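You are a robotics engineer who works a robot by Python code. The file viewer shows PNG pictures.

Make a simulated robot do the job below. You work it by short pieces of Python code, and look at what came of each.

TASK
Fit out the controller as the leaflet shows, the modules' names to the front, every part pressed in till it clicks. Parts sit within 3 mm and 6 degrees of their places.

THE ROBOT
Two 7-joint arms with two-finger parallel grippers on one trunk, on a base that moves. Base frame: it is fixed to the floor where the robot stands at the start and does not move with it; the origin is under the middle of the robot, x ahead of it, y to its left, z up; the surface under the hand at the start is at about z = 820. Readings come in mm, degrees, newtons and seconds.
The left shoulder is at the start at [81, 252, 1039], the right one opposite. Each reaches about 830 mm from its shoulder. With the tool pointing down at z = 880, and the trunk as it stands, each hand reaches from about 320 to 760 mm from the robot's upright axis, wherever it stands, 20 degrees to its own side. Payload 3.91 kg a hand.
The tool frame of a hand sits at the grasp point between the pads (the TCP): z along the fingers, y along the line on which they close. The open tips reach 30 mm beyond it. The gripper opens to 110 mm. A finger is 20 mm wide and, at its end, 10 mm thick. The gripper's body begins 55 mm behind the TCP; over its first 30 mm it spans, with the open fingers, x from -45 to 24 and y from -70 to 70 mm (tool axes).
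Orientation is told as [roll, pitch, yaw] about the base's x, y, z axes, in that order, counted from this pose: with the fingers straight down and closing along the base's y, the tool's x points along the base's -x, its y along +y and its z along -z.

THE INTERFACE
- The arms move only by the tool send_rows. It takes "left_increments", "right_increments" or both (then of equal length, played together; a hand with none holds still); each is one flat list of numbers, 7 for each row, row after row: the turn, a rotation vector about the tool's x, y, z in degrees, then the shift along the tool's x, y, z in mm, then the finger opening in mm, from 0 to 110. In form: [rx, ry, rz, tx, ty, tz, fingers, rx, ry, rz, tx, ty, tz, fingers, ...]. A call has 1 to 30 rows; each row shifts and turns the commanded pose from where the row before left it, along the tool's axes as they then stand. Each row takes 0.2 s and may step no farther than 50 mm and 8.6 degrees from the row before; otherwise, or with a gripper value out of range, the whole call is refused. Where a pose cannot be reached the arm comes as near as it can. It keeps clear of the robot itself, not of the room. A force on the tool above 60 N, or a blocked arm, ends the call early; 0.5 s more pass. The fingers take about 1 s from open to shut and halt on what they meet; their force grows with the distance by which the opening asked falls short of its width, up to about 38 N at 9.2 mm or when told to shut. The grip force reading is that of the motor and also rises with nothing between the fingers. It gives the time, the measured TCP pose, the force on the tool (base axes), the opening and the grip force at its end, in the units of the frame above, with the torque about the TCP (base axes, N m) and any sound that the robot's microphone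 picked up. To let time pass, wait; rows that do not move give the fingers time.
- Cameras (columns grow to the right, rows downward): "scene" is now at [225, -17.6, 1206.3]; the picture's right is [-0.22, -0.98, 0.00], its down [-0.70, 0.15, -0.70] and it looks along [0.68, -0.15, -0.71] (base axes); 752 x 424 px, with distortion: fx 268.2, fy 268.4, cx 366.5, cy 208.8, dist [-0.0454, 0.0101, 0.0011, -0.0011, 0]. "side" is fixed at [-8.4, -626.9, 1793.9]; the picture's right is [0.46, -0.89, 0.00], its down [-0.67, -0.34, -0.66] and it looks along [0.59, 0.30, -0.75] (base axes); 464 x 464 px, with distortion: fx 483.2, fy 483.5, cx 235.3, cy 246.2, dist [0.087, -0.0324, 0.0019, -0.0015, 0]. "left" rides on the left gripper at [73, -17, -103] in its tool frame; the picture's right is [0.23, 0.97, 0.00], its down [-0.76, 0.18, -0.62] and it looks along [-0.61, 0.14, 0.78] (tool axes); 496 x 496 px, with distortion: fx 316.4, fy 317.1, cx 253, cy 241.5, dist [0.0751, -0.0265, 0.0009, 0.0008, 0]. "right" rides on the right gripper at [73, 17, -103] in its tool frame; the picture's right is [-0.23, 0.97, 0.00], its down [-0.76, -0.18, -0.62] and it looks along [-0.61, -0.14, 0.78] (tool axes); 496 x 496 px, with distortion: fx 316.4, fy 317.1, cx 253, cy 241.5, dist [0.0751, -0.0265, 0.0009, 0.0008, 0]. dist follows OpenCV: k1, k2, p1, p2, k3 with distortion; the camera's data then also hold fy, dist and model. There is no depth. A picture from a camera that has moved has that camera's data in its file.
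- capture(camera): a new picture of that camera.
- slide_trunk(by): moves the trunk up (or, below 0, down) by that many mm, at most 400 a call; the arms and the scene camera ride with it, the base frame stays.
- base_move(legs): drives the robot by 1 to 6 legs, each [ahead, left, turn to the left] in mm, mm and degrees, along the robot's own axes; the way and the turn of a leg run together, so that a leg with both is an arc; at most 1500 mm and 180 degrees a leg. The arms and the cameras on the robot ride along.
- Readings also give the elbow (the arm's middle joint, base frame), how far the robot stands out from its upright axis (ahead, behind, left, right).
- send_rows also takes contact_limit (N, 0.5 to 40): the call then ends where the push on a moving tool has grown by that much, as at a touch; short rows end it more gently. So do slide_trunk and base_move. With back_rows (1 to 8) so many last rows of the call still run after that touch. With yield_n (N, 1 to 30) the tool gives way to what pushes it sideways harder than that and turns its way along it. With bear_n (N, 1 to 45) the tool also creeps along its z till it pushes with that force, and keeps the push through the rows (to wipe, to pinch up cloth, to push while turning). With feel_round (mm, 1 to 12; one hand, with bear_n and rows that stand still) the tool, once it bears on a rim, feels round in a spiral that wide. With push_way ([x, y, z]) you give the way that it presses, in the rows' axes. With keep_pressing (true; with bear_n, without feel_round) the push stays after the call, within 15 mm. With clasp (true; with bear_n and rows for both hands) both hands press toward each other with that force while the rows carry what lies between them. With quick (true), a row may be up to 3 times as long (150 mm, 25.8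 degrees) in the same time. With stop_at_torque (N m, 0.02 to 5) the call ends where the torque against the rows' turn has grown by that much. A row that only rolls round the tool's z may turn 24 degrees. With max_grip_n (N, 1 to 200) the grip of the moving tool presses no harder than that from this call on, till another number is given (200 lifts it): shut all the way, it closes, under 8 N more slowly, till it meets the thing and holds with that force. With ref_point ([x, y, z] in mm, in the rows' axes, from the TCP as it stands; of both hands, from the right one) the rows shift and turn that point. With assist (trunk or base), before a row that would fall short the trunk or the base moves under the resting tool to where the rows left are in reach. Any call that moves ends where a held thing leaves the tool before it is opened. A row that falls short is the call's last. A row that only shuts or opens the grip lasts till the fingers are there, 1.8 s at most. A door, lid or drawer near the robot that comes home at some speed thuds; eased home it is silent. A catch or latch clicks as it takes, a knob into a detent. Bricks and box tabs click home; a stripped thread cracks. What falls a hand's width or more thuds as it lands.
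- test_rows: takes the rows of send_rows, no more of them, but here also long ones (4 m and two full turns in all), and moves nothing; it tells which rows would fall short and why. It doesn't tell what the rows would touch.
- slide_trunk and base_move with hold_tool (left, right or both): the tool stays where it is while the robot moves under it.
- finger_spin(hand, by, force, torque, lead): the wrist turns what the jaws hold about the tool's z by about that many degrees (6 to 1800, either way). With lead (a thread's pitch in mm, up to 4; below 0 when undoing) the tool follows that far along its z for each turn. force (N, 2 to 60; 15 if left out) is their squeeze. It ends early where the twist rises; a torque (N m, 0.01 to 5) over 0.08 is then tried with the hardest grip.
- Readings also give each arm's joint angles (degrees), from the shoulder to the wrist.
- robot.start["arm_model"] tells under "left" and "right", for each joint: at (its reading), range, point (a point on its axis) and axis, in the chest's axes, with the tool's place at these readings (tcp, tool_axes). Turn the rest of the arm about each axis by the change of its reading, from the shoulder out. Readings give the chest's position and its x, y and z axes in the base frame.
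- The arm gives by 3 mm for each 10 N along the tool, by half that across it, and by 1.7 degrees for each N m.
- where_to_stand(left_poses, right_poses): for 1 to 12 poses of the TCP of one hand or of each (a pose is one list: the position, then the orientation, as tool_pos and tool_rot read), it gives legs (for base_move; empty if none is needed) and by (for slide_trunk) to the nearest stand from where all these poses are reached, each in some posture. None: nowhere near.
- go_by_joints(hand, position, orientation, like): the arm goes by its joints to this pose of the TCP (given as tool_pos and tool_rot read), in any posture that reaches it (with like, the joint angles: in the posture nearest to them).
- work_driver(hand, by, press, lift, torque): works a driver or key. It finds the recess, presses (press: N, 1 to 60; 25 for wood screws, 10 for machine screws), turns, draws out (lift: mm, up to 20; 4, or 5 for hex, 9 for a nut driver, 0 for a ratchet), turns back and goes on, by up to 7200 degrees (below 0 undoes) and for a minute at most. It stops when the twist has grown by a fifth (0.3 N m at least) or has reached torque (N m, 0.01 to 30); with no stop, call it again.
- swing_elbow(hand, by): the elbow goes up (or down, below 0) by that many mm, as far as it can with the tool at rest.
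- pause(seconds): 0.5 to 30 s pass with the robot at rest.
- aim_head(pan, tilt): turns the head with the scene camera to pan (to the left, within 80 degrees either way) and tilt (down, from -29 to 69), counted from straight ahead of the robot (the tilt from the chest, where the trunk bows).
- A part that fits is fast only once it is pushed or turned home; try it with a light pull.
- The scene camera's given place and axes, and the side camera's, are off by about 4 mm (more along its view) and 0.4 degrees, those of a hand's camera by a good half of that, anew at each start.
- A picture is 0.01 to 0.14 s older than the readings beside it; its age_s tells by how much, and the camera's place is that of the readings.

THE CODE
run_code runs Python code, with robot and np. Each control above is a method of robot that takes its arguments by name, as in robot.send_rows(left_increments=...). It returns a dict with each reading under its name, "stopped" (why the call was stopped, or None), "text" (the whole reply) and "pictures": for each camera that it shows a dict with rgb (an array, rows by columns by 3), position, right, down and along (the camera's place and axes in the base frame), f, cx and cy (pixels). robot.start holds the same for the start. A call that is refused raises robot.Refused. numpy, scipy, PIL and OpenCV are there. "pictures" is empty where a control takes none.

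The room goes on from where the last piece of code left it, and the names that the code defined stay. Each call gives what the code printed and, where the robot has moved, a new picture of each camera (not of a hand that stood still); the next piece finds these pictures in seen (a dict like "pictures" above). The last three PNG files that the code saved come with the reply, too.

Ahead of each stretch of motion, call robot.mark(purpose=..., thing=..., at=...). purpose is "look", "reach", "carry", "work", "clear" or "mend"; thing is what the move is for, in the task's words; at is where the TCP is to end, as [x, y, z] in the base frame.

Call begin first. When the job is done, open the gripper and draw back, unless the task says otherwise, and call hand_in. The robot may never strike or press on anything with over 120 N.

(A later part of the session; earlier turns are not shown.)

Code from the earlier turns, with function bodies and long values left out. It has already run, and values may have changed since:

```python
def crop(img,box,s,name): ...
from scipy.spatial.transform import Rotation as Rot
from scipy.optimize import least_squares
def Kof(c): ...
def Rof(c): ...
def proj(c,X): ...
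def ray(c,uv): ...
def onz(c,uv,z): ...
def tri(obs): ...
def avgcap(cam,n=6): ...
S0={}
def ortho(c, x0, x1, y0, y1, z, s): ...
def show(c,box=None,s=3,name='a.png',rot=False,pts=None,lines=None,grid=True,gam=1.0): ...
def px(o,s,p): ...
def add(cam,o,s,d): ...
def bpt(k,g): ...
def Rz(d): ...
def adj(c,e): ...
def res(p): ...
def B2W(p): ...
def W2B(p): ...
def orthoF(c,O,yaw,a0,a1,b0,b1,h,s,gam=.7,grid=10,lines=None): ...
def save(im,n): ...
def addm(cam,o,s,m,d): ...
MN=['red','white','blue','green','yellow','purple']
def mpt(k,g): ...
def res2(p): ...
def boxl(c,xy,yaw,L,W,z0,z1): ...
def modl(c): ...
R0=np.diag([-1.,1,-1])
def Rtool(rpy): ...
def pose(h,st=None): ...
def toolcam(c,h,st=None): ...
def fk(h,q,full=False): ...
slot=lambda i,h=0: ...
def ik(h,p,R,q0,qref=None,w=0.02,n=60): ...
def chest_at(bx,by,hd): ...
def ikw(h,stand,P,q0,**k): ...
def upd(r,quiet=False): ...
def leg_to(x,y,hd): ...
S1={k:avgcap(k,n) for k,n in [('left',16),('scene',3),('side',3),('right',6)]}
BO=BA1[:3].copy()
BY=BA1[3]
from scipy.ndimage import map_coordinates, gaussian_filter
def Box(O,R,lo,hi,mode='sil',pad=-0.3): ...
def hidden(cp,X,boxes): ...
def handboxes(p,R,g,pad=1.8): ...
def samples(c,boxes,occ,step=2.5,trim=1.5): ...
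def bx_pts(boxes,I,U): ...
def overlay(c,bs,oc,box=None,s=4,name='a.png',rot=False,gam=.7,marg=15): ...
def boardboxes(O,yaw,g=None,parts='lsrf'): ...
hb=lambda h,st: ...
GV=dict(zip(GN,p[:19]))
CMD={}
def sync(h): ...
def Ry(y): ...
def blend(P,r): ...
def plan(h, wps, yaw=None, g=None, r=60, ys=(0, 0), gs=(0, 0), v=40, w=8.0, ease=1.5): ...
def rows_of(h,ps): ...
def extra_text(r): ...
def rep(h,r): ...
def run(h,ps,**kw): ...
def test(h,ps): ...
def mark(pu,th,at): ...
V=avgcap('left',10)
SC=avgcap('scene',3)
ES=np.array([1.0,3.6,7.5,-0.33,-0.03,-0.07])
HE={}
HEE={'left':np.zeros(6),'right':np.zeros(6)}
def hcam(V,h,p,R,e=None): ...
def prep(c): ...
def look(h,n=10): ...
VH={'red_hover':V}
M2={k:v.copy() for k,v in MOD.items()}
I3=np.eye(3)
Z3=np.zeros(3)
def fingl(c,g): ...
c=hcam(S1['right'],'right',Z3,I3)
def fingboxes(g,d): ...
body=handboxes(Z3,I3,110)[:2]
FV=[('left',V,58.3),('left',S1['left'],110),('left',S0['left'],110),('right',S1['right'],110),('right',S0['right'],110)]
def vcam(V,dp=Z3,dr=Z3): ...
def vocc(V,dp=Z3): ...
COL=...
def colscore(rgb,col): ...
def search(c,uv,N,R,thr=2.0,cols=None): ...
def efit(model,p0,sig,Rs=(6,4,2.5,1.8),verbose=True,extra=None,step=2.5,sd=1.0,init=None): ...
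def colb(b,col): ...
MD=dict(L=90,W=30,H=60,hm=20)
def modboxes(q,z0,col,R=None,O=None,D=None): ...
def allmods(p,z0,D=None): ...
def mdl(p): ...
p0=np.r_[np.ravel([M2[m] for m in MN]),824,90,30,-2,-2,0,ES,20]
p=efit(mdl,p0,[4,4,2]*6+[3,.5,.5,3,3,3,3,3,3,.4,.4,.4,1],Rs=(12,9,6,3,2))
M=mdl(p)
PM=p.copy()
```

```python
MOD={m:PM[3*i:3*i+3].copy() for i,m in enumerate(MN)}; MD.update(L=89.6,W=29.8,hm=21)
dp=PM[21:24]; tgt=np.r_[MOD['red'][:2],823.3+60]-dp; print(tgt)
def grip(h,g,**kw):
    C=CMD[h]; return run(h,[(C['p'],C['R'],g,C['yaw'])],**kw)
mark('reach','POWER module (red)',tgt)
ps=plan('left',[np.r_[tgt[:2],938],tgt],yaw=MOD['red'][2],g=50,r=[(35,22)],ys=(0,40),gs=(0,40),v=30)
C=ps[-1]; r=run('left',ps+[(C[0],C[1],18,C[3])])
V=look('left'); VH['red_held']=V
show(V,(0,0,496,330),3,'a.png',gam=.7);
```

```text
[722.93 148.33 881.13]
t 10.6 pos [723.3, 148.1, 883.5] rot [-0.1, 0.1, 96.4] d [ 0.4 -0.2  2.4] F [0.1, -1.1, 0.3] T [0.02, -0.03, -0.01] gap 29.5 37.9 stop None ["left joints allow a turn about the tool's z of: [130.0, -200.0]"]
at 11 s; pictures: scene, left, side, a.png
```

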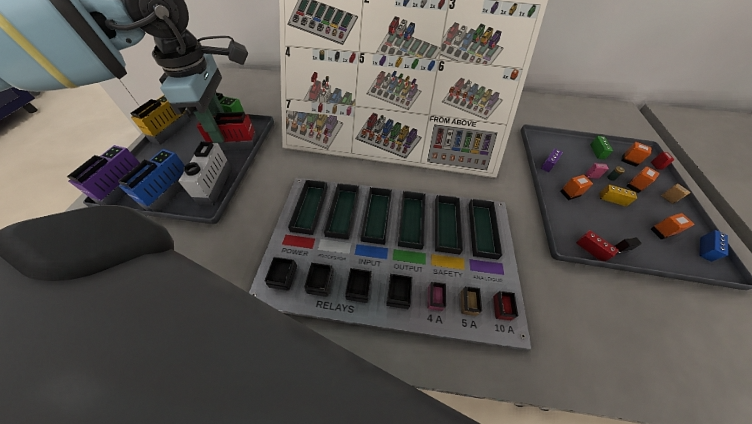

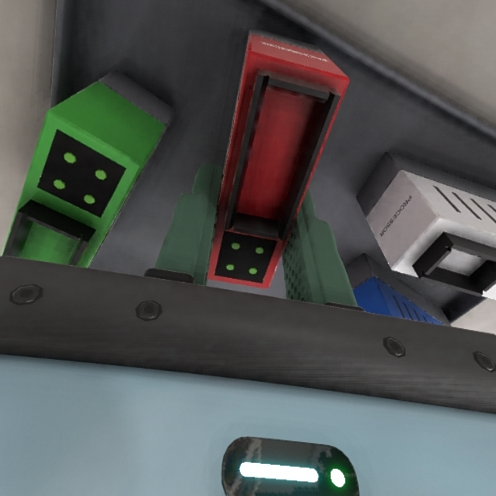

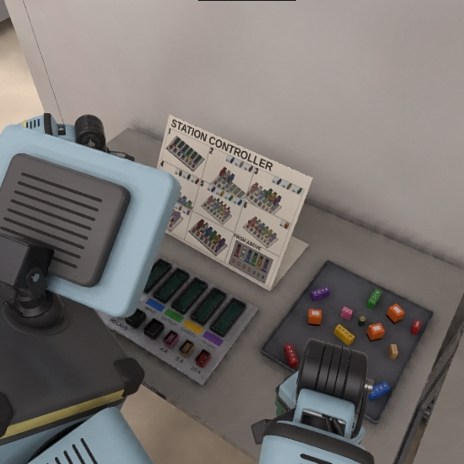

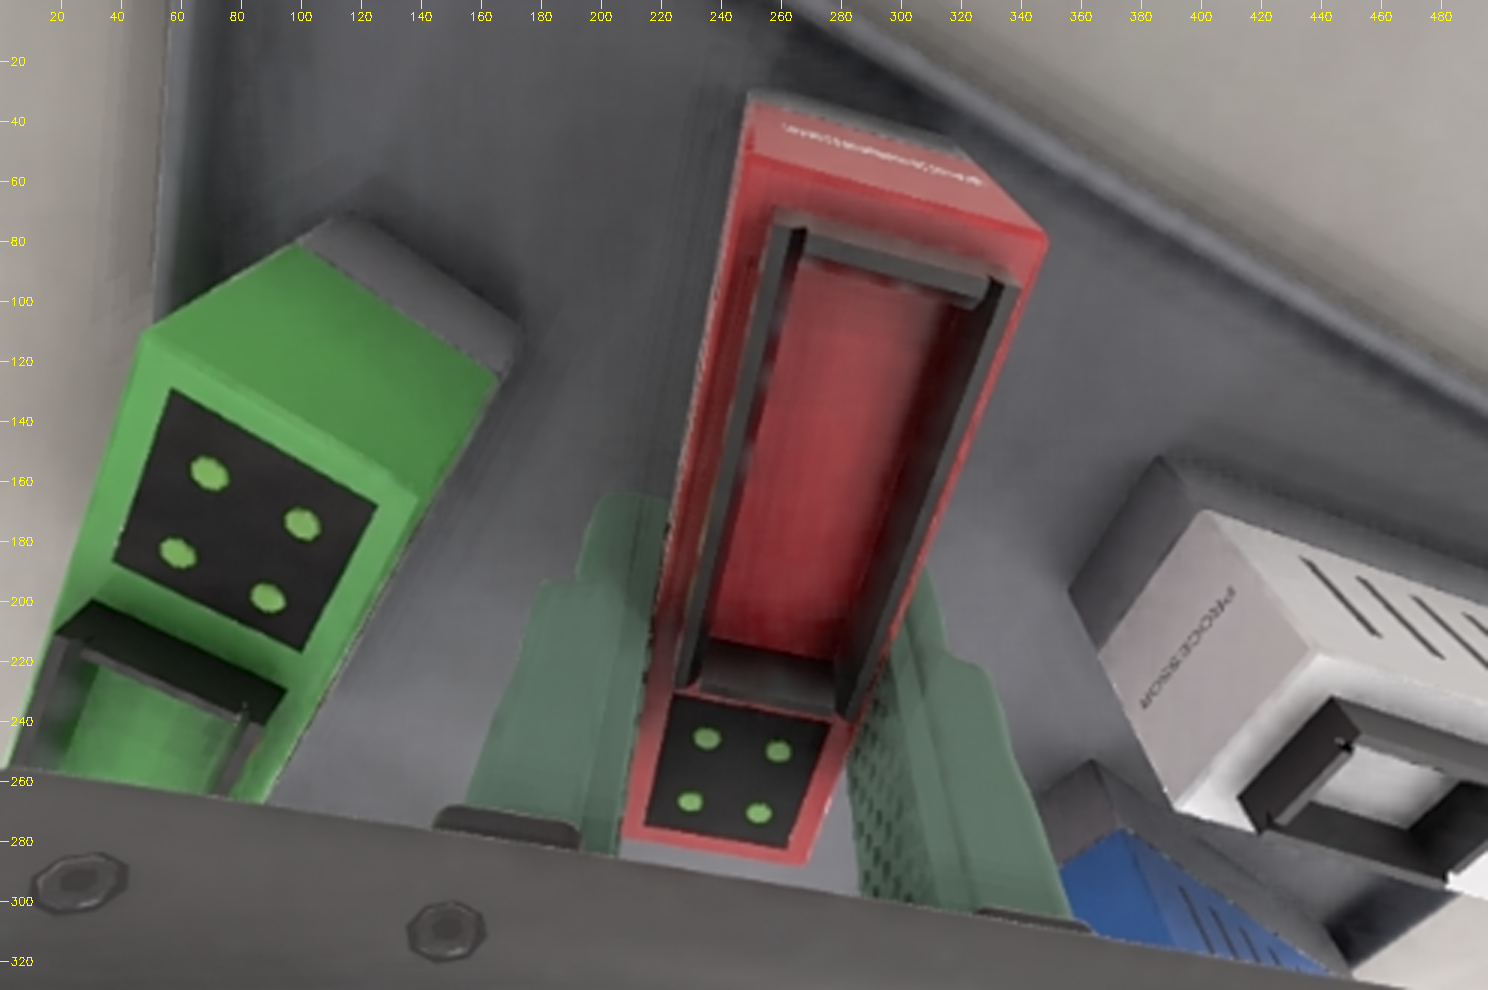

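```python
def RV(v): return Rot.from_rotvec(np.radians(v)).as_matrix()
def held_mod(V,col,flip=0,name='a.png',Rs=(8,5,3,2)):
    c=hcam(V,V['h'],Z3,R0); oc=handboxes(Z3,R0,V['gap']+2.5,1.0)
    def mdl(p):
        R=RV(p[3:6])@Rz(flip); return [(c,modboxes(None,None,col,R=R,O=p[:3]+R@[0,0,-60]),oc)]
    p=efit(mdl,np.zeros(6),[3,.7,2,.3,.7,.6],Rs=Rs); print('held top centre, rot',p,'sd',efit.sd)
    if name: overlay(*mdl(p)[0],s=3.5,name=name)
    return p
hp=held_mod(V,'red')
def slotW(i,h=0): return B2W([GV['sa'],(2.5-i)*56,h])
p0=CMD['left']['p']; hv=slotW(0,60+14.7+14)-[0,0,2]
mark('carry','POWER module (red)',slotW(0,60))
ps=plan('left',[np.r_[p0[:2],985],np.r_[hv[:2],975],hv],yaw=BY,r=[(30,70),(70,40)],ys=(65,25))
test('left',ps)
r=run('left',ps); print(r['left_joint angles'])
V=look('left'); VH['red_over']=V
hp=held_mod(V,'red',name=None)
def board_fit(V,extra_occ=[],name='b.png',init=None,Rs=(10,6,3,2),parts='lsrf',sig=(4,4,4,.6,.15,.15)):
    c=vcam(V); oc=vocc(V)+extra_occ
    def mdl(p):
        bs=boardboxes(Z3,0,parts=parts); R=RV([p[4],p[5],0])@Rz(BY+p[3]); piv=np.r_[W2B(V['cmd']['p'])[:2],0]; O=B2W(piv)+p[:3]-R@piv
        for i,b in enumerate(bs):
            b['c']=O+R@b['c']; b['R']=R
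        k=0
        for b in bs:
            if b['mode']=='flat': b['col']=MN[k]; k+=1
            elif b['h'][1]>12: b['col']='black'
        mdl.T=(O,R)
        return [(c,bs,oc)]
    p=efit(mdl,np.zeros(6),sig,Rs=Rs,init=init); print('board offset',p,'sd',efit.sd); M=mdl(p)
    if name: overlay(*M[0],box=(0,0,496,330),s=3,name=name)
    return p,mdl.T
def heldocc(V,lo,hi,pad=1.5): return [Box(V['cmd']['p'],V['cmd']['R']@R0,lo,hi,'occ',pad)]
bp,BT=board_fit(V,heldocc(V,hp[:3]+[-45,-15,-60],hp[:3]+[45,15,7]))
```

```text
n 89 of 111 rms 0.33
held top centre, rot [ 0.18 -0.06  1.66 -0.07  0.28 -0.39] sd [0.41 0.24 0.68 0.28 0.61 0.25]
17 rows: every row is in reach
t 14.4 pos [566.0, -50.6, 915.4] rot [0.2, 0.0, -6.1] d [-1.3  1.   2.2] F [-0.1, 0.5, -0.5] T [0.0, -0.02, -0.05] gap 29.5 37.5 stop None ["left joints allow a turn about the tool's z of: [80.0, -260.0]"]
[136.7, 57.2, -91.3, 128.9, -78.5, 93.3, -90.2]
n 93 of 112 rms 0.37
held top centre, rot [ 0.14 -0.06  1.06 -0.06 -0.05 -0.28] sd [0.4  0.23 0.68 0.28 0.59 0.23]
n 427 of 454 rms 0.31
board offset [ 0.87 -0.75  0.41  0.02  0.04 -0.11] sd [0.06 0.05 0.21 0.05 0.1  0.12]
at 14 s; pictures: scene, left, side, a.png, b.png
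```

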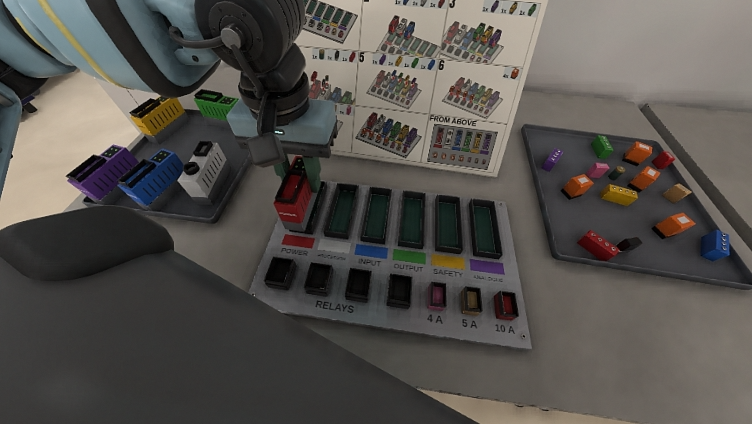

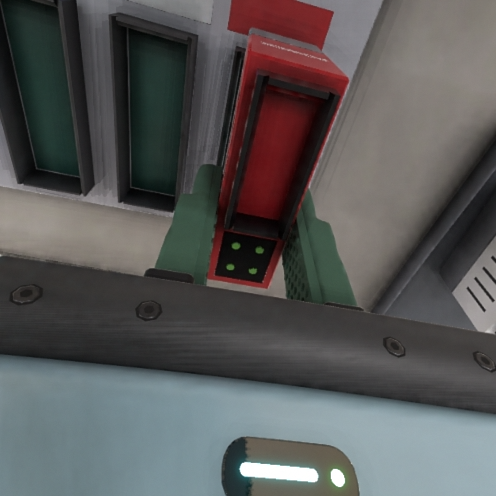

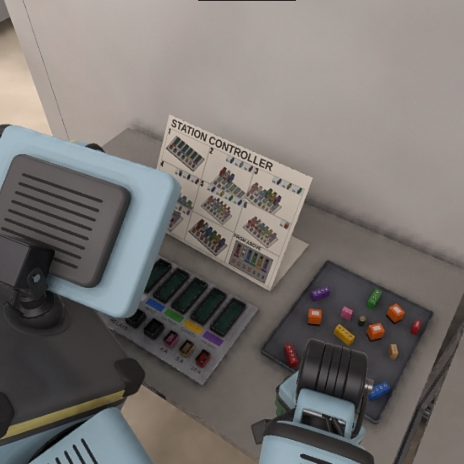

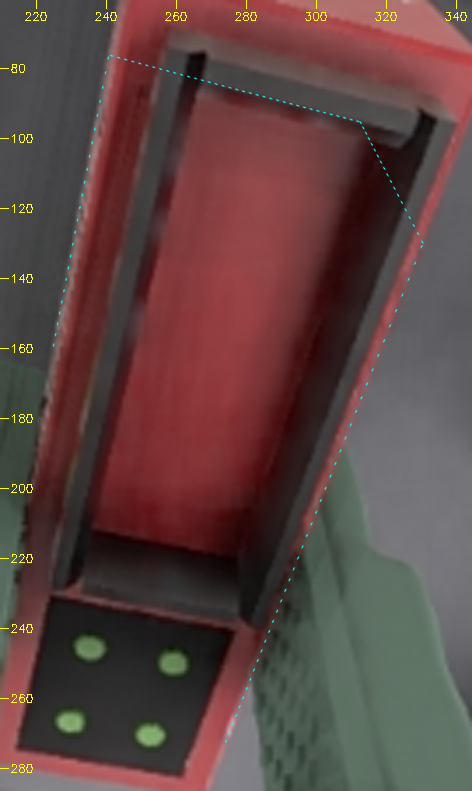

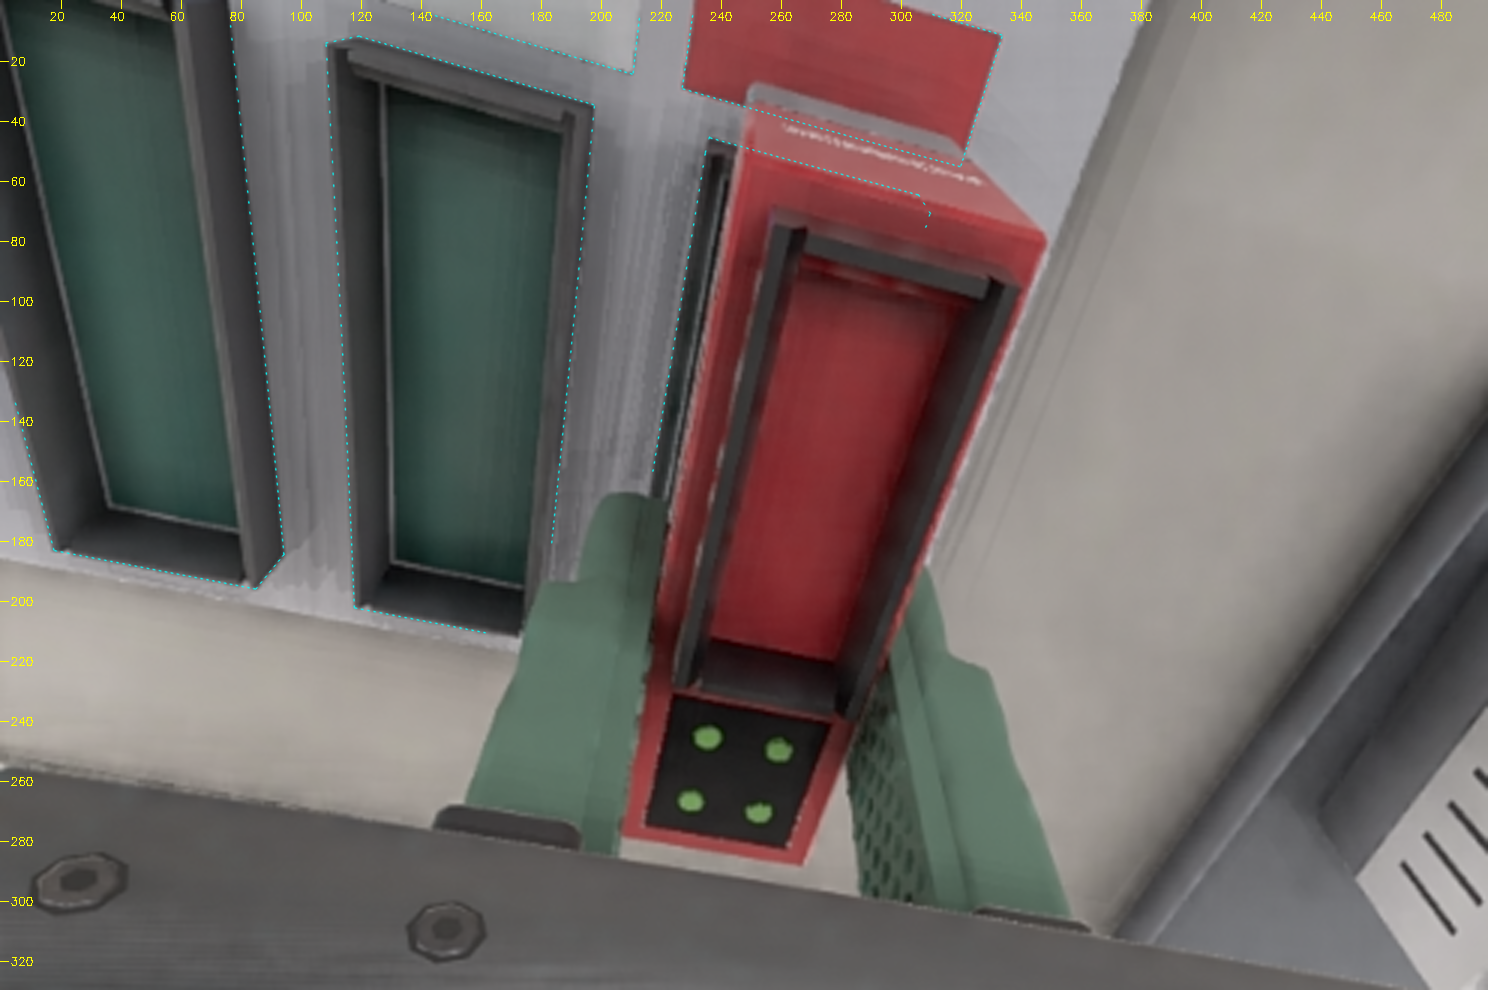

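```python
def region_score(c,bs,oc,d=2.5):
    I,U,uv,N=samples(c,bs,oc,3.0)
    if len(I)==0: return 0
    cen=proj(c,[b['c'] for b in bs])[I]; N=N*np.sign(((uv-cen)*N).sum(1)+1e-9)[:,None]
    f=lambda P:np.stack([map_coordinates(c['g'][...,k],[P[:,1],P[:,0]],order=1,mode='nearest') for k in range(3)],-1)
    a,b=f(uv-N*d),f(uv+N*d); s=np.zeros(len(I)); cols=[bs[i].get('col') for i in I]
    for col in set(cols):
        k=np.array([x==col for x in cols])
        s[k]=np.clip(np.linalg.norm(a[k]-b[k],axis=1)/60,0,.5) if col is None else np.clip(colscore(a[k],col)-colscore(b[k],col),-.5,.5)
    return s.sum()
def held_mod(V,col,flip=0,name='a.png',Rs=(5,3,2),z=0):
    c=hcam(V,V['h'],Z3,R0); oc=handboxes(Z3,R0,V['gap']+2.5,1.0)
    def mdl(p):
        R=RV(p[3:6])@Rz(flip); return [(c,modboxes(None,None,col,R=R,O=p[:3]+R@[0,0,-60]),oc)]
    xs=np.arange(-24,24.1,1); sc=[region_score(*mdl(np.r_[x,0,z,0,0,0])[0]) for x in xs]; x=xs[np.argmax(sc)]
    p=efit(mdl,np.r_[x,0,z,0,0,0],[3,.7,2,.3,.7,.6],Rs=Rs); print('held top centre, rot',p,'sd',efit.sd)
    if name: overlay(*mdl(p)[0],s=3.5,name=name)
    return p
hp0=held_mod(VH['red_held'],'red',name=None)
hp=held_mod(V,'red')
bp,BT=board_fit(V,heldocc(V,hp[:3]+[-45,-15,-60],hp[:3]+[45,15,7]))
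```

```text
n 133 of 134 rms 0.36
held top centre, rot [-14.06   0.12   1.49  -0.11   0.48  -0.15] sd [0.16 0.21 0.61 0.27 0.27 0.16]
n 132 of 134 rms 0.33
held top centre, rot [-14.     0.06   0.69  -0.09   0.5   -0.15] sd [0.15 0.21 0.61 0.27 0.25 0.14]
n 387 of 387 rms 0.30
board offset [ 0.83 -0.73  0.41  0.05  0.03 -0.12] sd [0.06 0.05 0.21 0.05 0.1  0.12]
at 14 s; pictures: a.png, b.png
```

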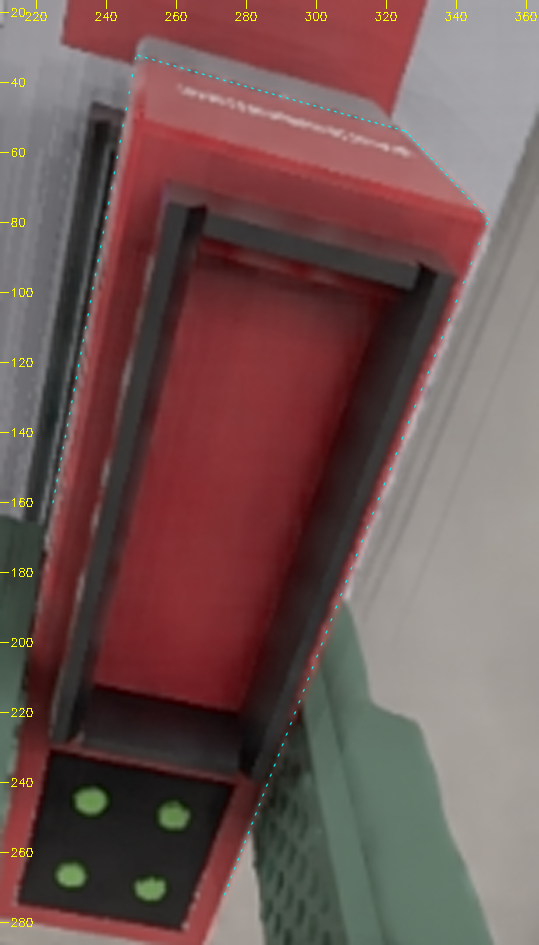

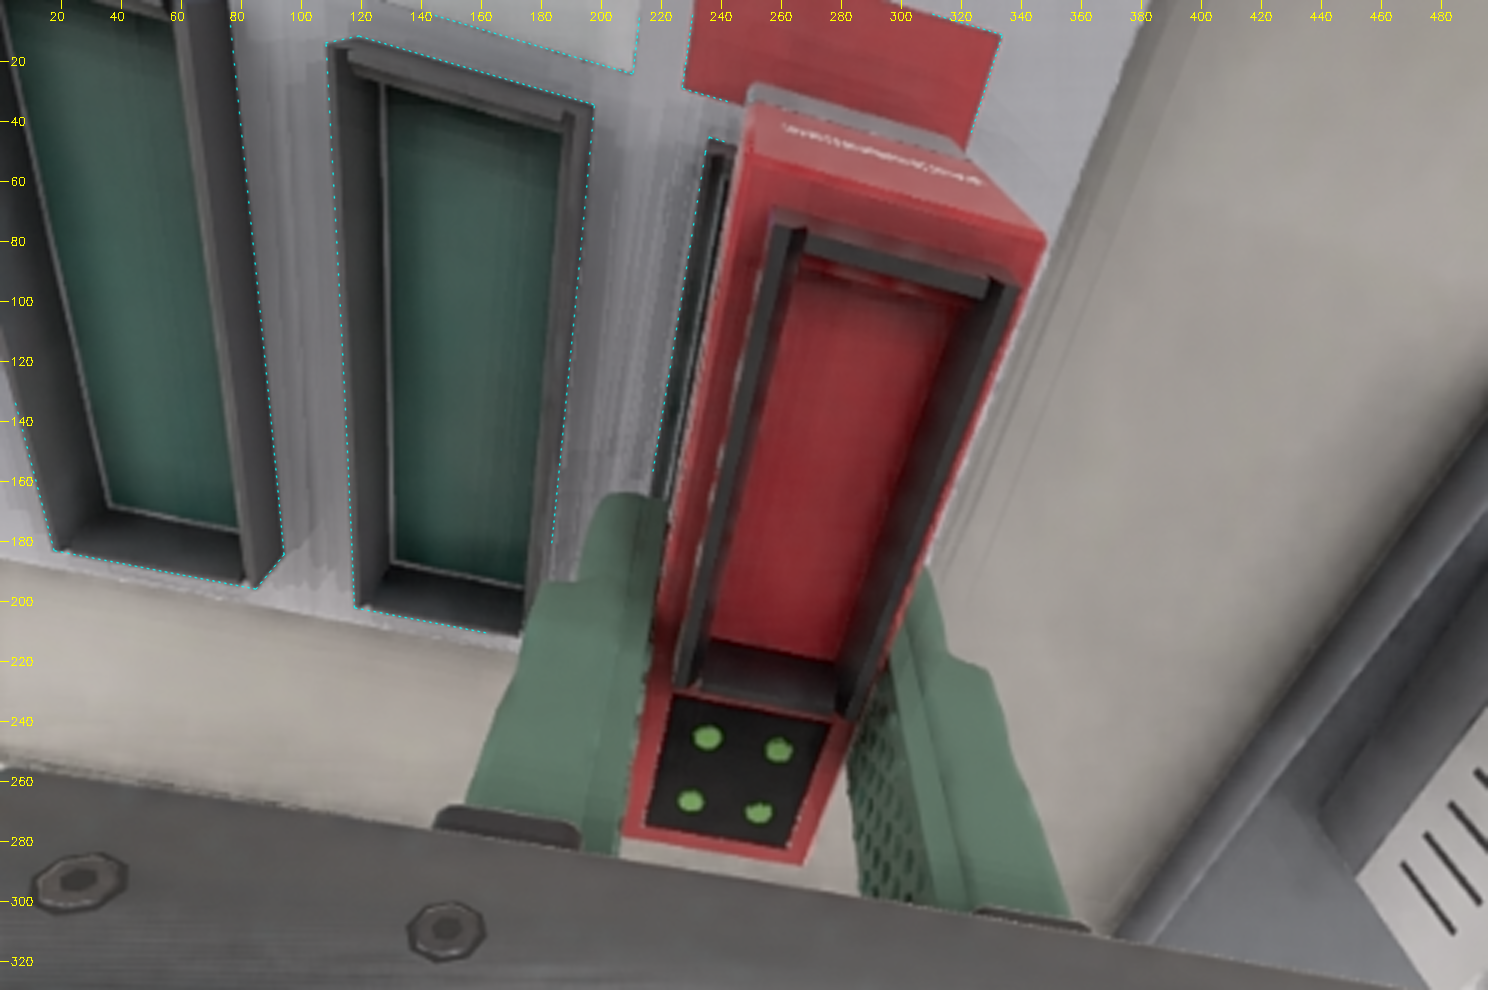

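```python
def seat_pose(BT,local,hoff,hyaw,yaw_near):
    # local: socket floor centre in the board frame; hoff: part's bottom centre in the level hand frame; hyaw: part's turn in the hand
    O,R=BT; S=O+R@np.array(local,float); by=np.degrees(np.arctan2(R[1,0],R[0,0])); y=by-hyaw; y+=180*np.round((yaw_near-y)/180)
    return S-Rz(y)@np.array(hoff,float),y
def line(h,p,n,yaw=None,g=None,frm=None):
    C=frm or CMD[h]; yaw=C['yaw'] if yaw is None else yaw; g=C['g'] if g is None else g
    return [(C['p']+(np.array(p)-C['p'])*t,Ry(C['yaw']+(yaw-C['yaw'])*t),g,C['yaw']+(yaw-C['yaw'])*t) for t in np.arange(1,n+1)/n]
def end(ps): return dict(p=ps[-1][0],R=ps[-1][1],g=ps[-1][2],yaw=ps[-1][3])
hoff=hp[:3]+RV(hp[3:])@[0,0,-60]; hoff[0]=-14.3
seat,sy=seat_pose(BT,[GV['sa'],140,0],hoff,hp[5],BY); print(seat,sy,CMD['left']['p'])
mark('carry','POWER module (red)',seat)
ps=line('left',seat+[0,0,20],4,yaw=sy); ps+=line('left',seat+[0,0,1],5,frm=end(ps))
r=run('left',ps,contact_limit=10)
```

```text
[582.35 -53.86 886.21] -6.100694049233188 [567.3  -51.64 913.2 ]
t 17.0 pos [581.8, -54.3, 893.1] rot [0.4, 0.4, -6.2] d [-0.6 -0.4  5.9] F [-2.3, 0.6, -2.2] T [0.02, -0.02, -0.01] gap 29.5 38.2 stop stopped in row 9 (left hand): the force on the tool changed by as much as was asked; the commanded pose now lies on the row's line, as far along as the tool got ["left joints allow a turn about the tool's z of: [80.0, -260.0]", "stopped in row 9 (left hand): the force on the tool changed by as much as was asked; the commanded pose now lies on the row's line, as far along as the tool got"]
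at 17 s; pictures: scene, left, side
```

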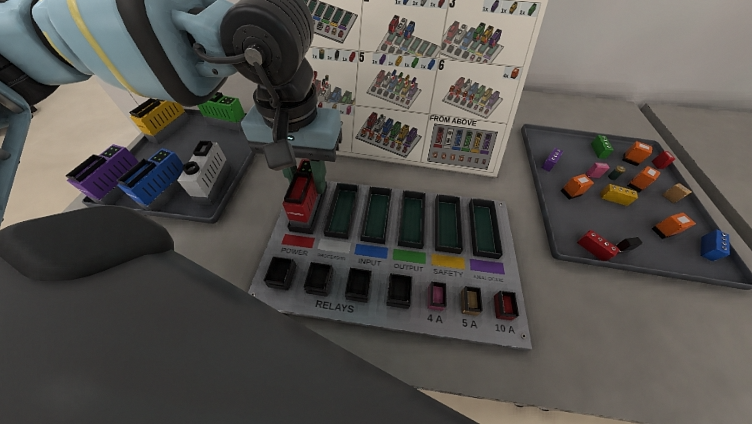

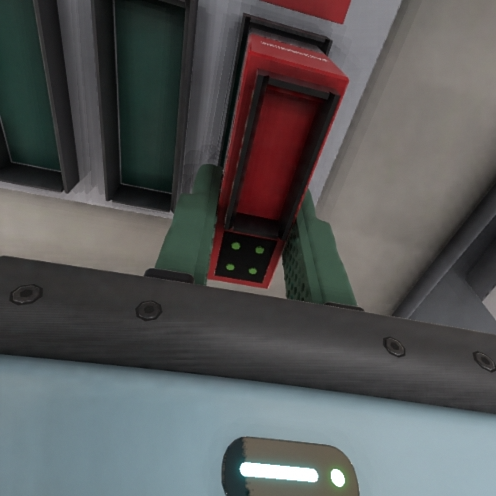

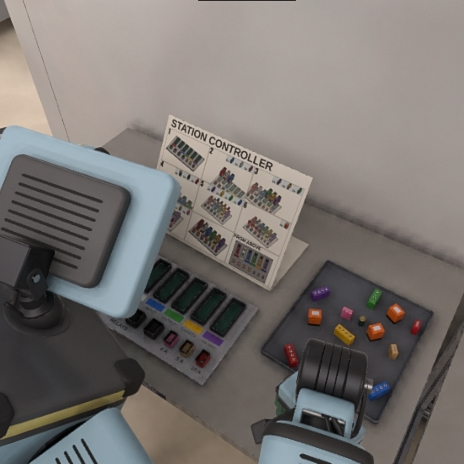

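```python
CMD['left']['p'][2]=890.8
V=look('left',6); bp,BT2=board_fit(V,heldocc(V,hp[:3]+[-45,-15,-60],hp[:3]+[45,15,7]),name=None)
CMD['left']['p'][2]=890.8-(bp[2]-0.41); print(CMD['left']['p'])
mark('work','POWER module (red): press home',seat)
ps=line('left',seat+[-0.3,0,-6],5); ps+=[ps[-1]]*2
r=run('left',ps,contact_limit=32)
```

```text
n 324 of 324 rms 0.34
board offset [ 1.24 -0.26 -0.5   0.28  0.03 -0.19] sd [0.04 0.05 0.2  0.05 0.11 0.12]
[582.35 -53.86 891.71]
t 18.5 pos [581.8, -53.4, 889.5] rot [-0.1, 0.1, -6.1] d [-0.3  0.5  9.3] F [1.4, 1.2, 13.3] T [0.06, 0.19, -0.03] gap 29.5 38.1 stop None ['left_mean force: [1.72, 2.3, 12.86]', 'right_mean force: [0.29, -0.06, 0.09]', "left joints allow a turn about the tool's z of: [80.0, -260.0]", 'heard: snap']
at 19 s; pictures: scene, left, side
```

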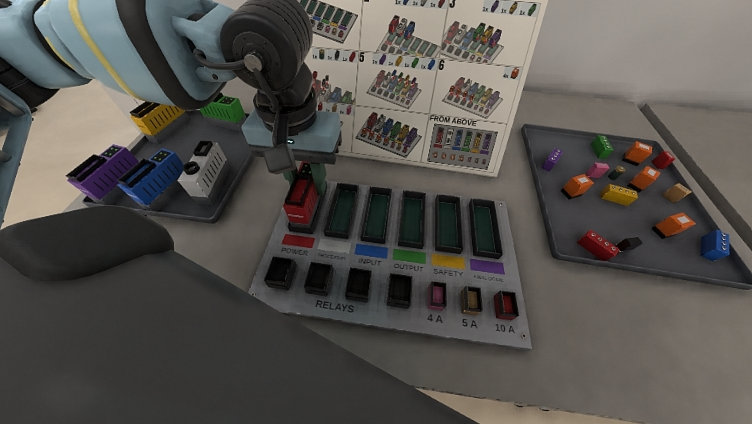

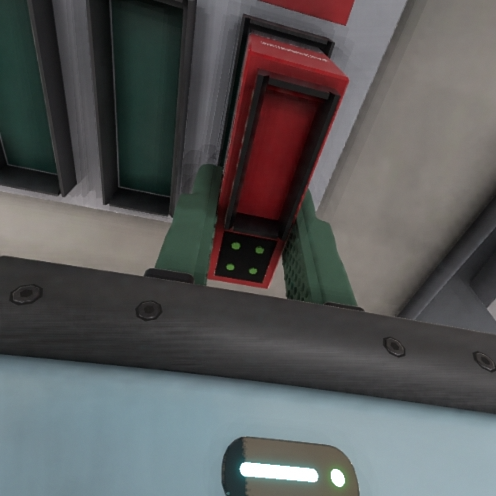

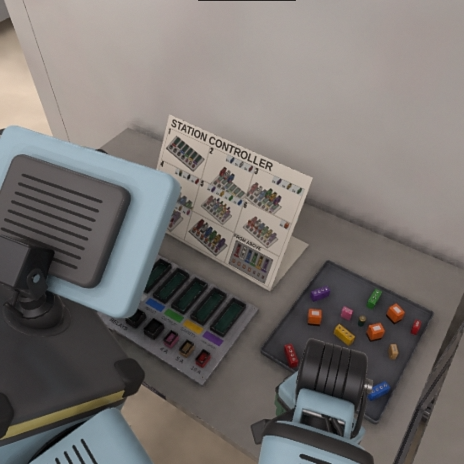

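```python
V=look('left',6); V['cmd']=dict(V['cmd'],p=seat.copy())
hp2=held_mod(V,'red',name=None)
bp,BT2=board_fit(V,heldocc(V,hp[:3]+[-45,-15,-60],hp[:3]+[45,15,7]),name=None)
ps=line('left',seat+[-0.3,0,3.0],2); ps+=[ps[-1]]*3
mark('work','POWER module (red): light pull',seat)
r=run('left',ps)
V=look('left',6); V['cmd']=dict(V['cmd'],p=seat.copy())
bp,BT2=board_fit(V,heldocc(V,hp[:3]+[-45,-15,-60],hp[:3]+[45,15,7]),name=None)
```

```text
n 131 of 133 rms 0.40
held top centre, rot [-14.08  -0.08   1.37  -0.11   0.58  -0.12] sd [0.15 0.21 0.6  0.27 0.25 0.14]
n 323 of 325 rms 0.34
board offset [ 1.24 -0.22 -0.78  0.25  0.27 -0.11] sd [0.04 0.05 0.19 0.05 0.1  0.12]
t 19.6 pos [581.8, -53.6, 889.6] rot [0.1, 0.0, -6.2] d [-0.3  0.3  0.4] F [1.8, 1.7, -7.5] T [0.05, 0.0, -0.03] gap 29.5 38.2 stop None ['left_mean force: [1.68, 1.61, -6.2]', 'right_mean force: [-0.11, -0.01, 0.29]', "left joints allow a turn about the tool's z of: [80.0, -260.0]"]
n 325 of 325 rms 0.33
board offset [ 1.23 -0.23 -0.71  0.25  0.2  -0.11] sd [0.04 0.05 0.19 0.05 0.1  0.12]
at 20 s; pictures: scene, side
```

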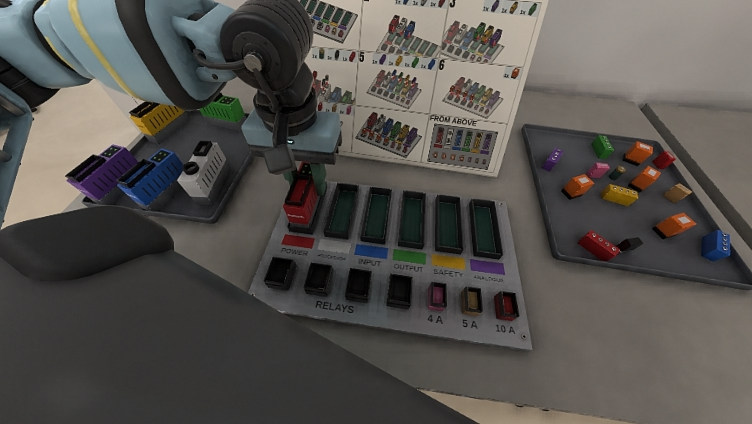

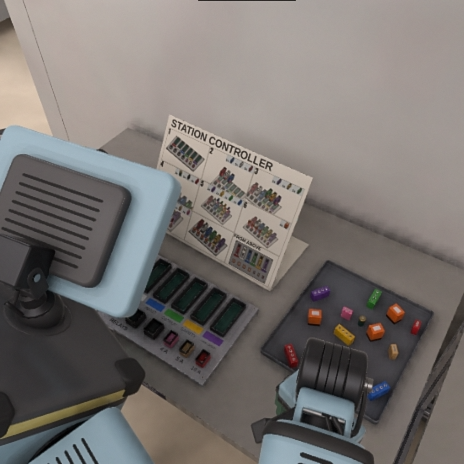

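```python
LF=np.array([[718.5,30.4,823],[657,-384,823],[871.6,10,1082]]); LU=(LF[1]-LF[0]); LV=(LF[2]-LF[0])
def leafdist(X):
    u=np.clip((X-LF[0])@LU/(LU@LU),0,1); v=np.clip((X-LF[0])@LV/(LV@LV),0,1); return np.linalg.norm(X-LF[0]-u*LU-v*LV)
def clearance(h,ps):
    s=-1 if h=='left' else 1; m=1e9
    for p,R,g,y in ps:
        for q,rad in[([78,17*s,-115],32),([0,45,-80],40),([0,-45,-80],40),([0,0,-190],60),([30,0,40],35),([-30,0,40],35)]:
            m=min(m,leafdist(p+R@np.array(q,float))-rad)
    return round(m)
def go(h,ps,**kw):
    cl=clearance(h,ps); t=robot.test_rows(**{h+'_increments':rows_of(h,ps[:30])})
    print(len(ps),'rows; leaflet clearance',cl,';',t['text'][:300])
    if cl<15 or not t['text'].startswith('every row'): raise RuntimeError('not sent')
    r=run(h,ps,**kw); print(r[h+'_joint angles']); return r
def extra_text(r):
    keys=[k for k in robot.start.keys()]
    return [l for l in r['text'].split('\n') if l.split(':')[0] not in keys and 'joints allow' not in l and not l.startswith('stopped')]
def release(h,g,thing,up):
    mark('clear',thing,np.r_[CMD[h]['p'][:2],up]); return grip(h,g)
release('left',44,'POWER module (red)',945)
p0=CMD['left']['p']; hv=np.r_[MOD['white'][:2],938]
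mark('reach','PROCESSOR module (white)',np.r_[hv[:2],882])
ps=plan('left',[np.r_[p0[:2],955],hv+[0,0,12],hv],yaw=MOD['white'][2]-180,g=52,r=[(25,50),(40,12)],ys=(45,5),gs=(45,5))
r=go('left',ps)
V=look('left'); VH['white_hover']=V
LEFT=set(MN)-{'red'}
def tray_fit(V,m,name='a.png',Rs=(7,4,2.5,2),scan=8):
    c=vcam(V); oc=vocc(V); others=[k for k in MN if k in LEFT and k!=m]
    def mdl(p):
        return [(c,modboxes(MOD[m]+p[[0,1,3]],823.3+p[2],m),oc+sum([[dict(b,mode='occ') for b in modboxes(MOD[k]+[p[0],p[1],0],823.3+p[2],k)] for k in others],[]))]
    G=[np.array([x,y,-1.5,0]) for x in np.arange(-scan,scan+.1,2) for y in np.arange(-scan,scan+.1,2)]
    sc=[region_score(*mdl(g)[0],d=3) for g in G]; g=G[int(np.argmax(sc))]
    p=efit(mdl,g,[4,4,1.5,2],Rs=Rs); print(m,'offset',p,'sd',efit.sd)
    overlay(*mdl(p)[0],box=(0,0,496,330),s=3,name=name)
    return np.r_[MOD[m][:2]+p[:2],823.3+60+p[2]],MOD[m][2]+p[3]
tgt,ty=tray_fit(V,'white'); print(tgt,ty)
```

```text
t 20.6 pos [581.4, -53.6, 888.7] rot [0.0, 0.1, -6.2] d [-0.7  0.3 -0.5] F [1.0, 0.2, -0.6] T [-0.01, 0.01, -0.01] gap 43.5 0.0 stop None ['left_mean force: [0.22, -0.1, -1.22]', 'right_mean force: [-0.16, -0.09, 0.23]']
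8 rows; leaflet clearance 65 ; every row is in reach
t 22.9 pos [616.0, 129.6, 938.5] rot [0.0, 0.1, 0.0] d [ 0.6 -1.2  0.5] F [0.1, 0.5, 0.8] T [0.01, -0.01, -0.01] gap 51.3 0.0 stop None []
[137.5, 87.3, -86.4, 124.8, -79.3, 103.9, -117.2]
n 167 of 180 rms 0.25
white offset [ 0.49  0.32 -0.01 -0.1 ] sd [0.12 0.07 0.38 0.11]
[615.91 131.15 883.29] 179.79077784279568
at 23 s; pictures: scene, left, side, a.png
```

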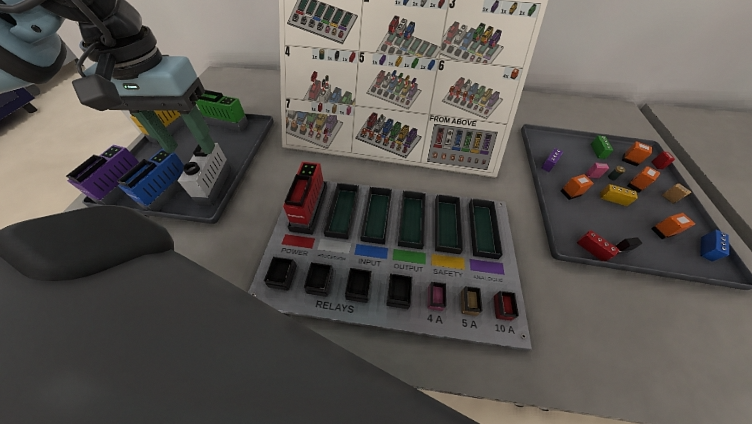

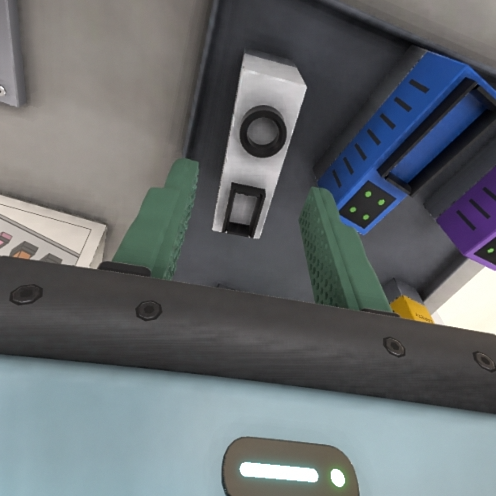

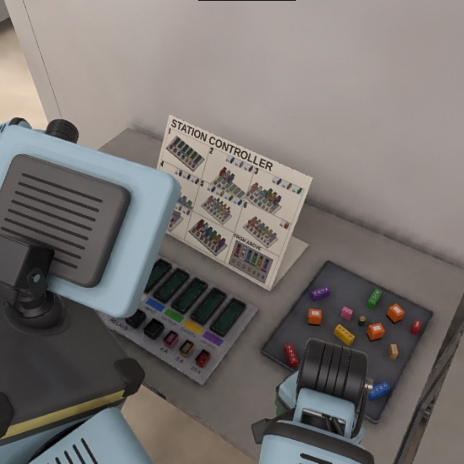

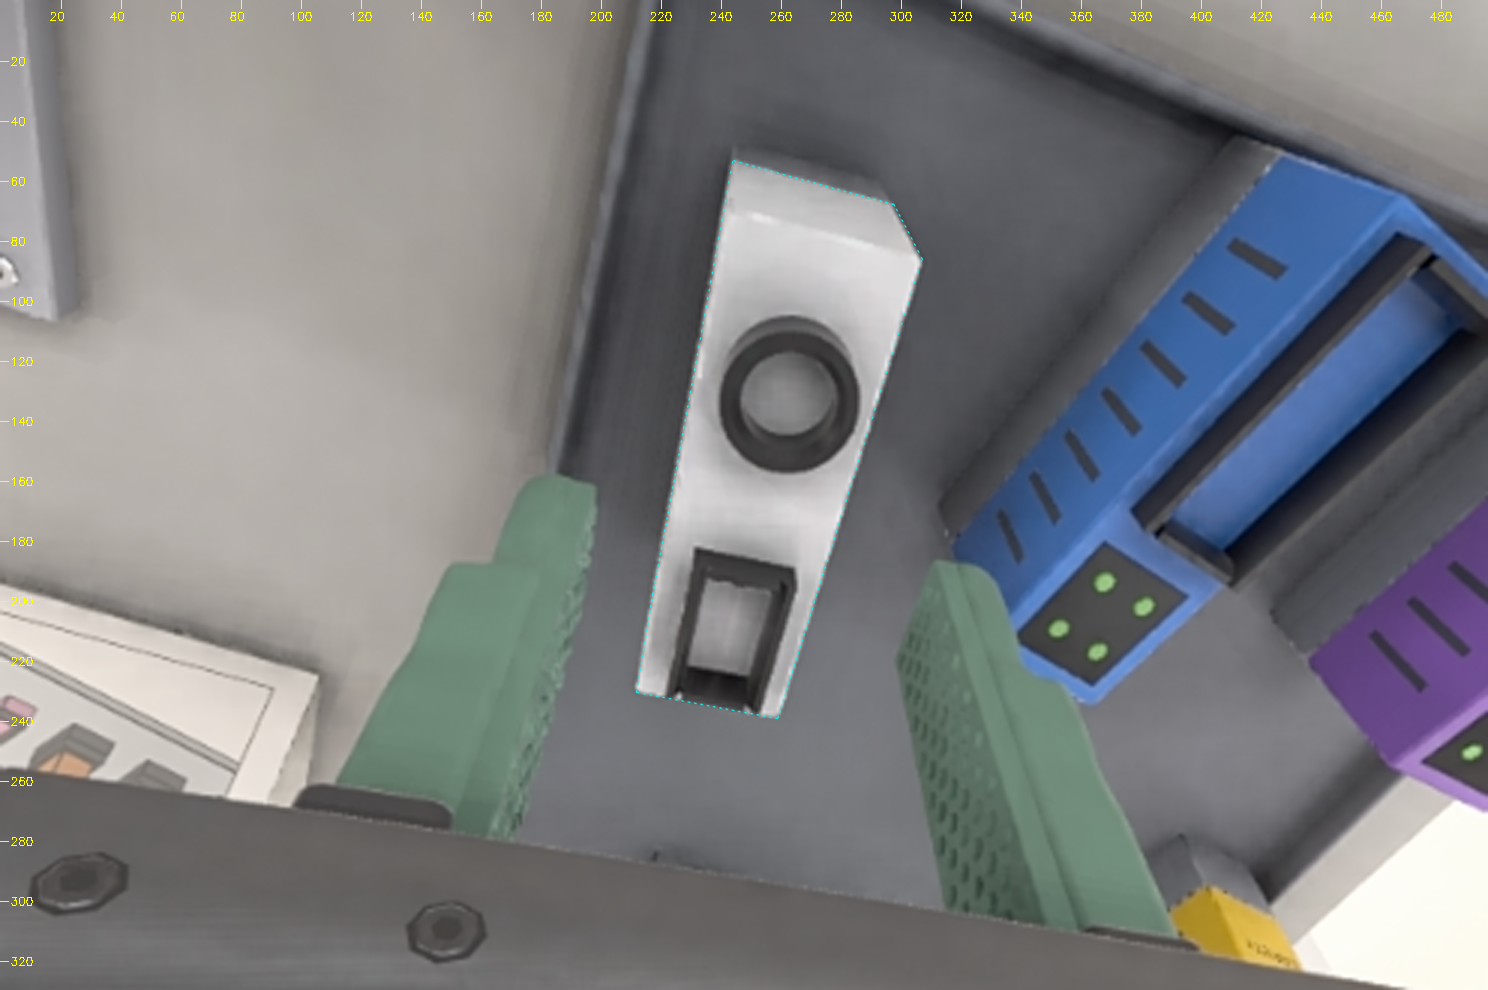

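```python
NAME=dict(red='POWER module (red)',white='PROCESSOR module (white)',blue='INPUT module (blue)',green='OUTPUT module (green)',yellow='SAFETY module (yellow)',purple='ANALOGUE module (purple)')
def near(y,ref,per=180): return y+per*np.round((ref-y)/per)
def mod_pick(m,tgt,ty,flip):
    mark('reach',NAME[m],tgt); y=near(ty,CMD['left']['yaw'])
    ps=plan('left',[tgt+[0,0,38],tgt],yaw=y,r=10,ys=(0,35),v=30); C=ps[-1]
    r=run('left',ps+[(C[0],C[1],18,C[3])]); LEFT.discard(m)
    V=look('left',6); VH[m+'_held']=V
    if abs(V['gap']-29.5)>1.5: raise RuntimeError('gap')
    return held_mod(V,m,flip,name=None)
def mod_carry(m,hp,flip,yaw,via=None):
    i=MN.index(m); p0=CMD['left']['p']; hv=slotW(i,60+14.7+12)-Rz(yaw)@[hp[0],0,hp[2]]
    mark('carry',NAME[m],hv-[0,0,26])
    ps=plan('left',[np.r_[p0[:2],990]]+(via or [])+[np.r_[hv[:2],985],hv],yaw=yaw,r=[(32,70)]+[100]*len(via or [])+[(70,22)],ys=(70,55))
    r=go('left',ps); V=look('left'); VH[m+'_over']=V
    hp=held_mod(V,m,flip,name='a.png')
    oc=heldocc(V,hp[:3]+[-45,-15,-60],hp[:3]+[45,15,7])+[Box(slotW(j),Rz(BY),[-45,-15,0],[45,15,68],'occ',3) for j in range(i)]
    bp,BT=board_fit(V,oc)
    hoff=hp[:3]+RV(hp[3:]*[0,.5,1])@[0,0,-60]
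    seat,sy=seat_pose(BT,[GV['sa'],(2.5-i)*56,1.0],hoff,hp[5],yaw); print('seat',seat,sy,'from',CMD['left']['p'])
    return seat,sy
hp=mod_pick('white',tgt,ty,180)
seat,sy=mod_carry('white',hp,180,BY+180)
```

```text
t 24.8 pos [614.5, 131.6, 884.8] rot [0.1, 0.1, 0.0] d [-1.4  0.5  1.5] F [-0.5, -0.1, -0.9] T [0.05, 0.02, -0.02] gap 29.6 37.8 stop None []
n 108 of 108 rms 0.38
held top centre, rot [ 0.32  0.29 -1.16 -0.05  0.72  0.36] sd [0.22 0.21 0.64 0.26 0.33 0.17]
27 rows; leaflet clearance 82 ; every row is in reach
t 30.6 pos [562.2, -107.1, 915.5] rot [0.0, -0.1, 173.4] d [0.7 0.2 1.1] F [0.4, -0.6, -1.5] T [0.04, -0.02, -0.02] gap 29.6 38.1 stop None []
[146.1, 45.7, -102.1, 123.7, -74.9, 85.1, 93.3]
n 110 of 114 rms 0.35
held top centre, rot [ 0.06 -0.17 -0.42 -0.16  0.43 -0.19] sd [0.22 0.21 0.64 0.26 0.32 0.19]
n 540 of 550 rms 0.55
board offset [-0.79 -0.01  0.85  0.27  0.23  0.11] sd [0.1  0.08 0.25 0.04 0.09 0.09]
seat [ 560.18 -107.47  888.77] 174.15856569381876 from [ 561.47 -107.34  914.36]
at 31 s; pictures: scene, left, side, a.png, b.png
```

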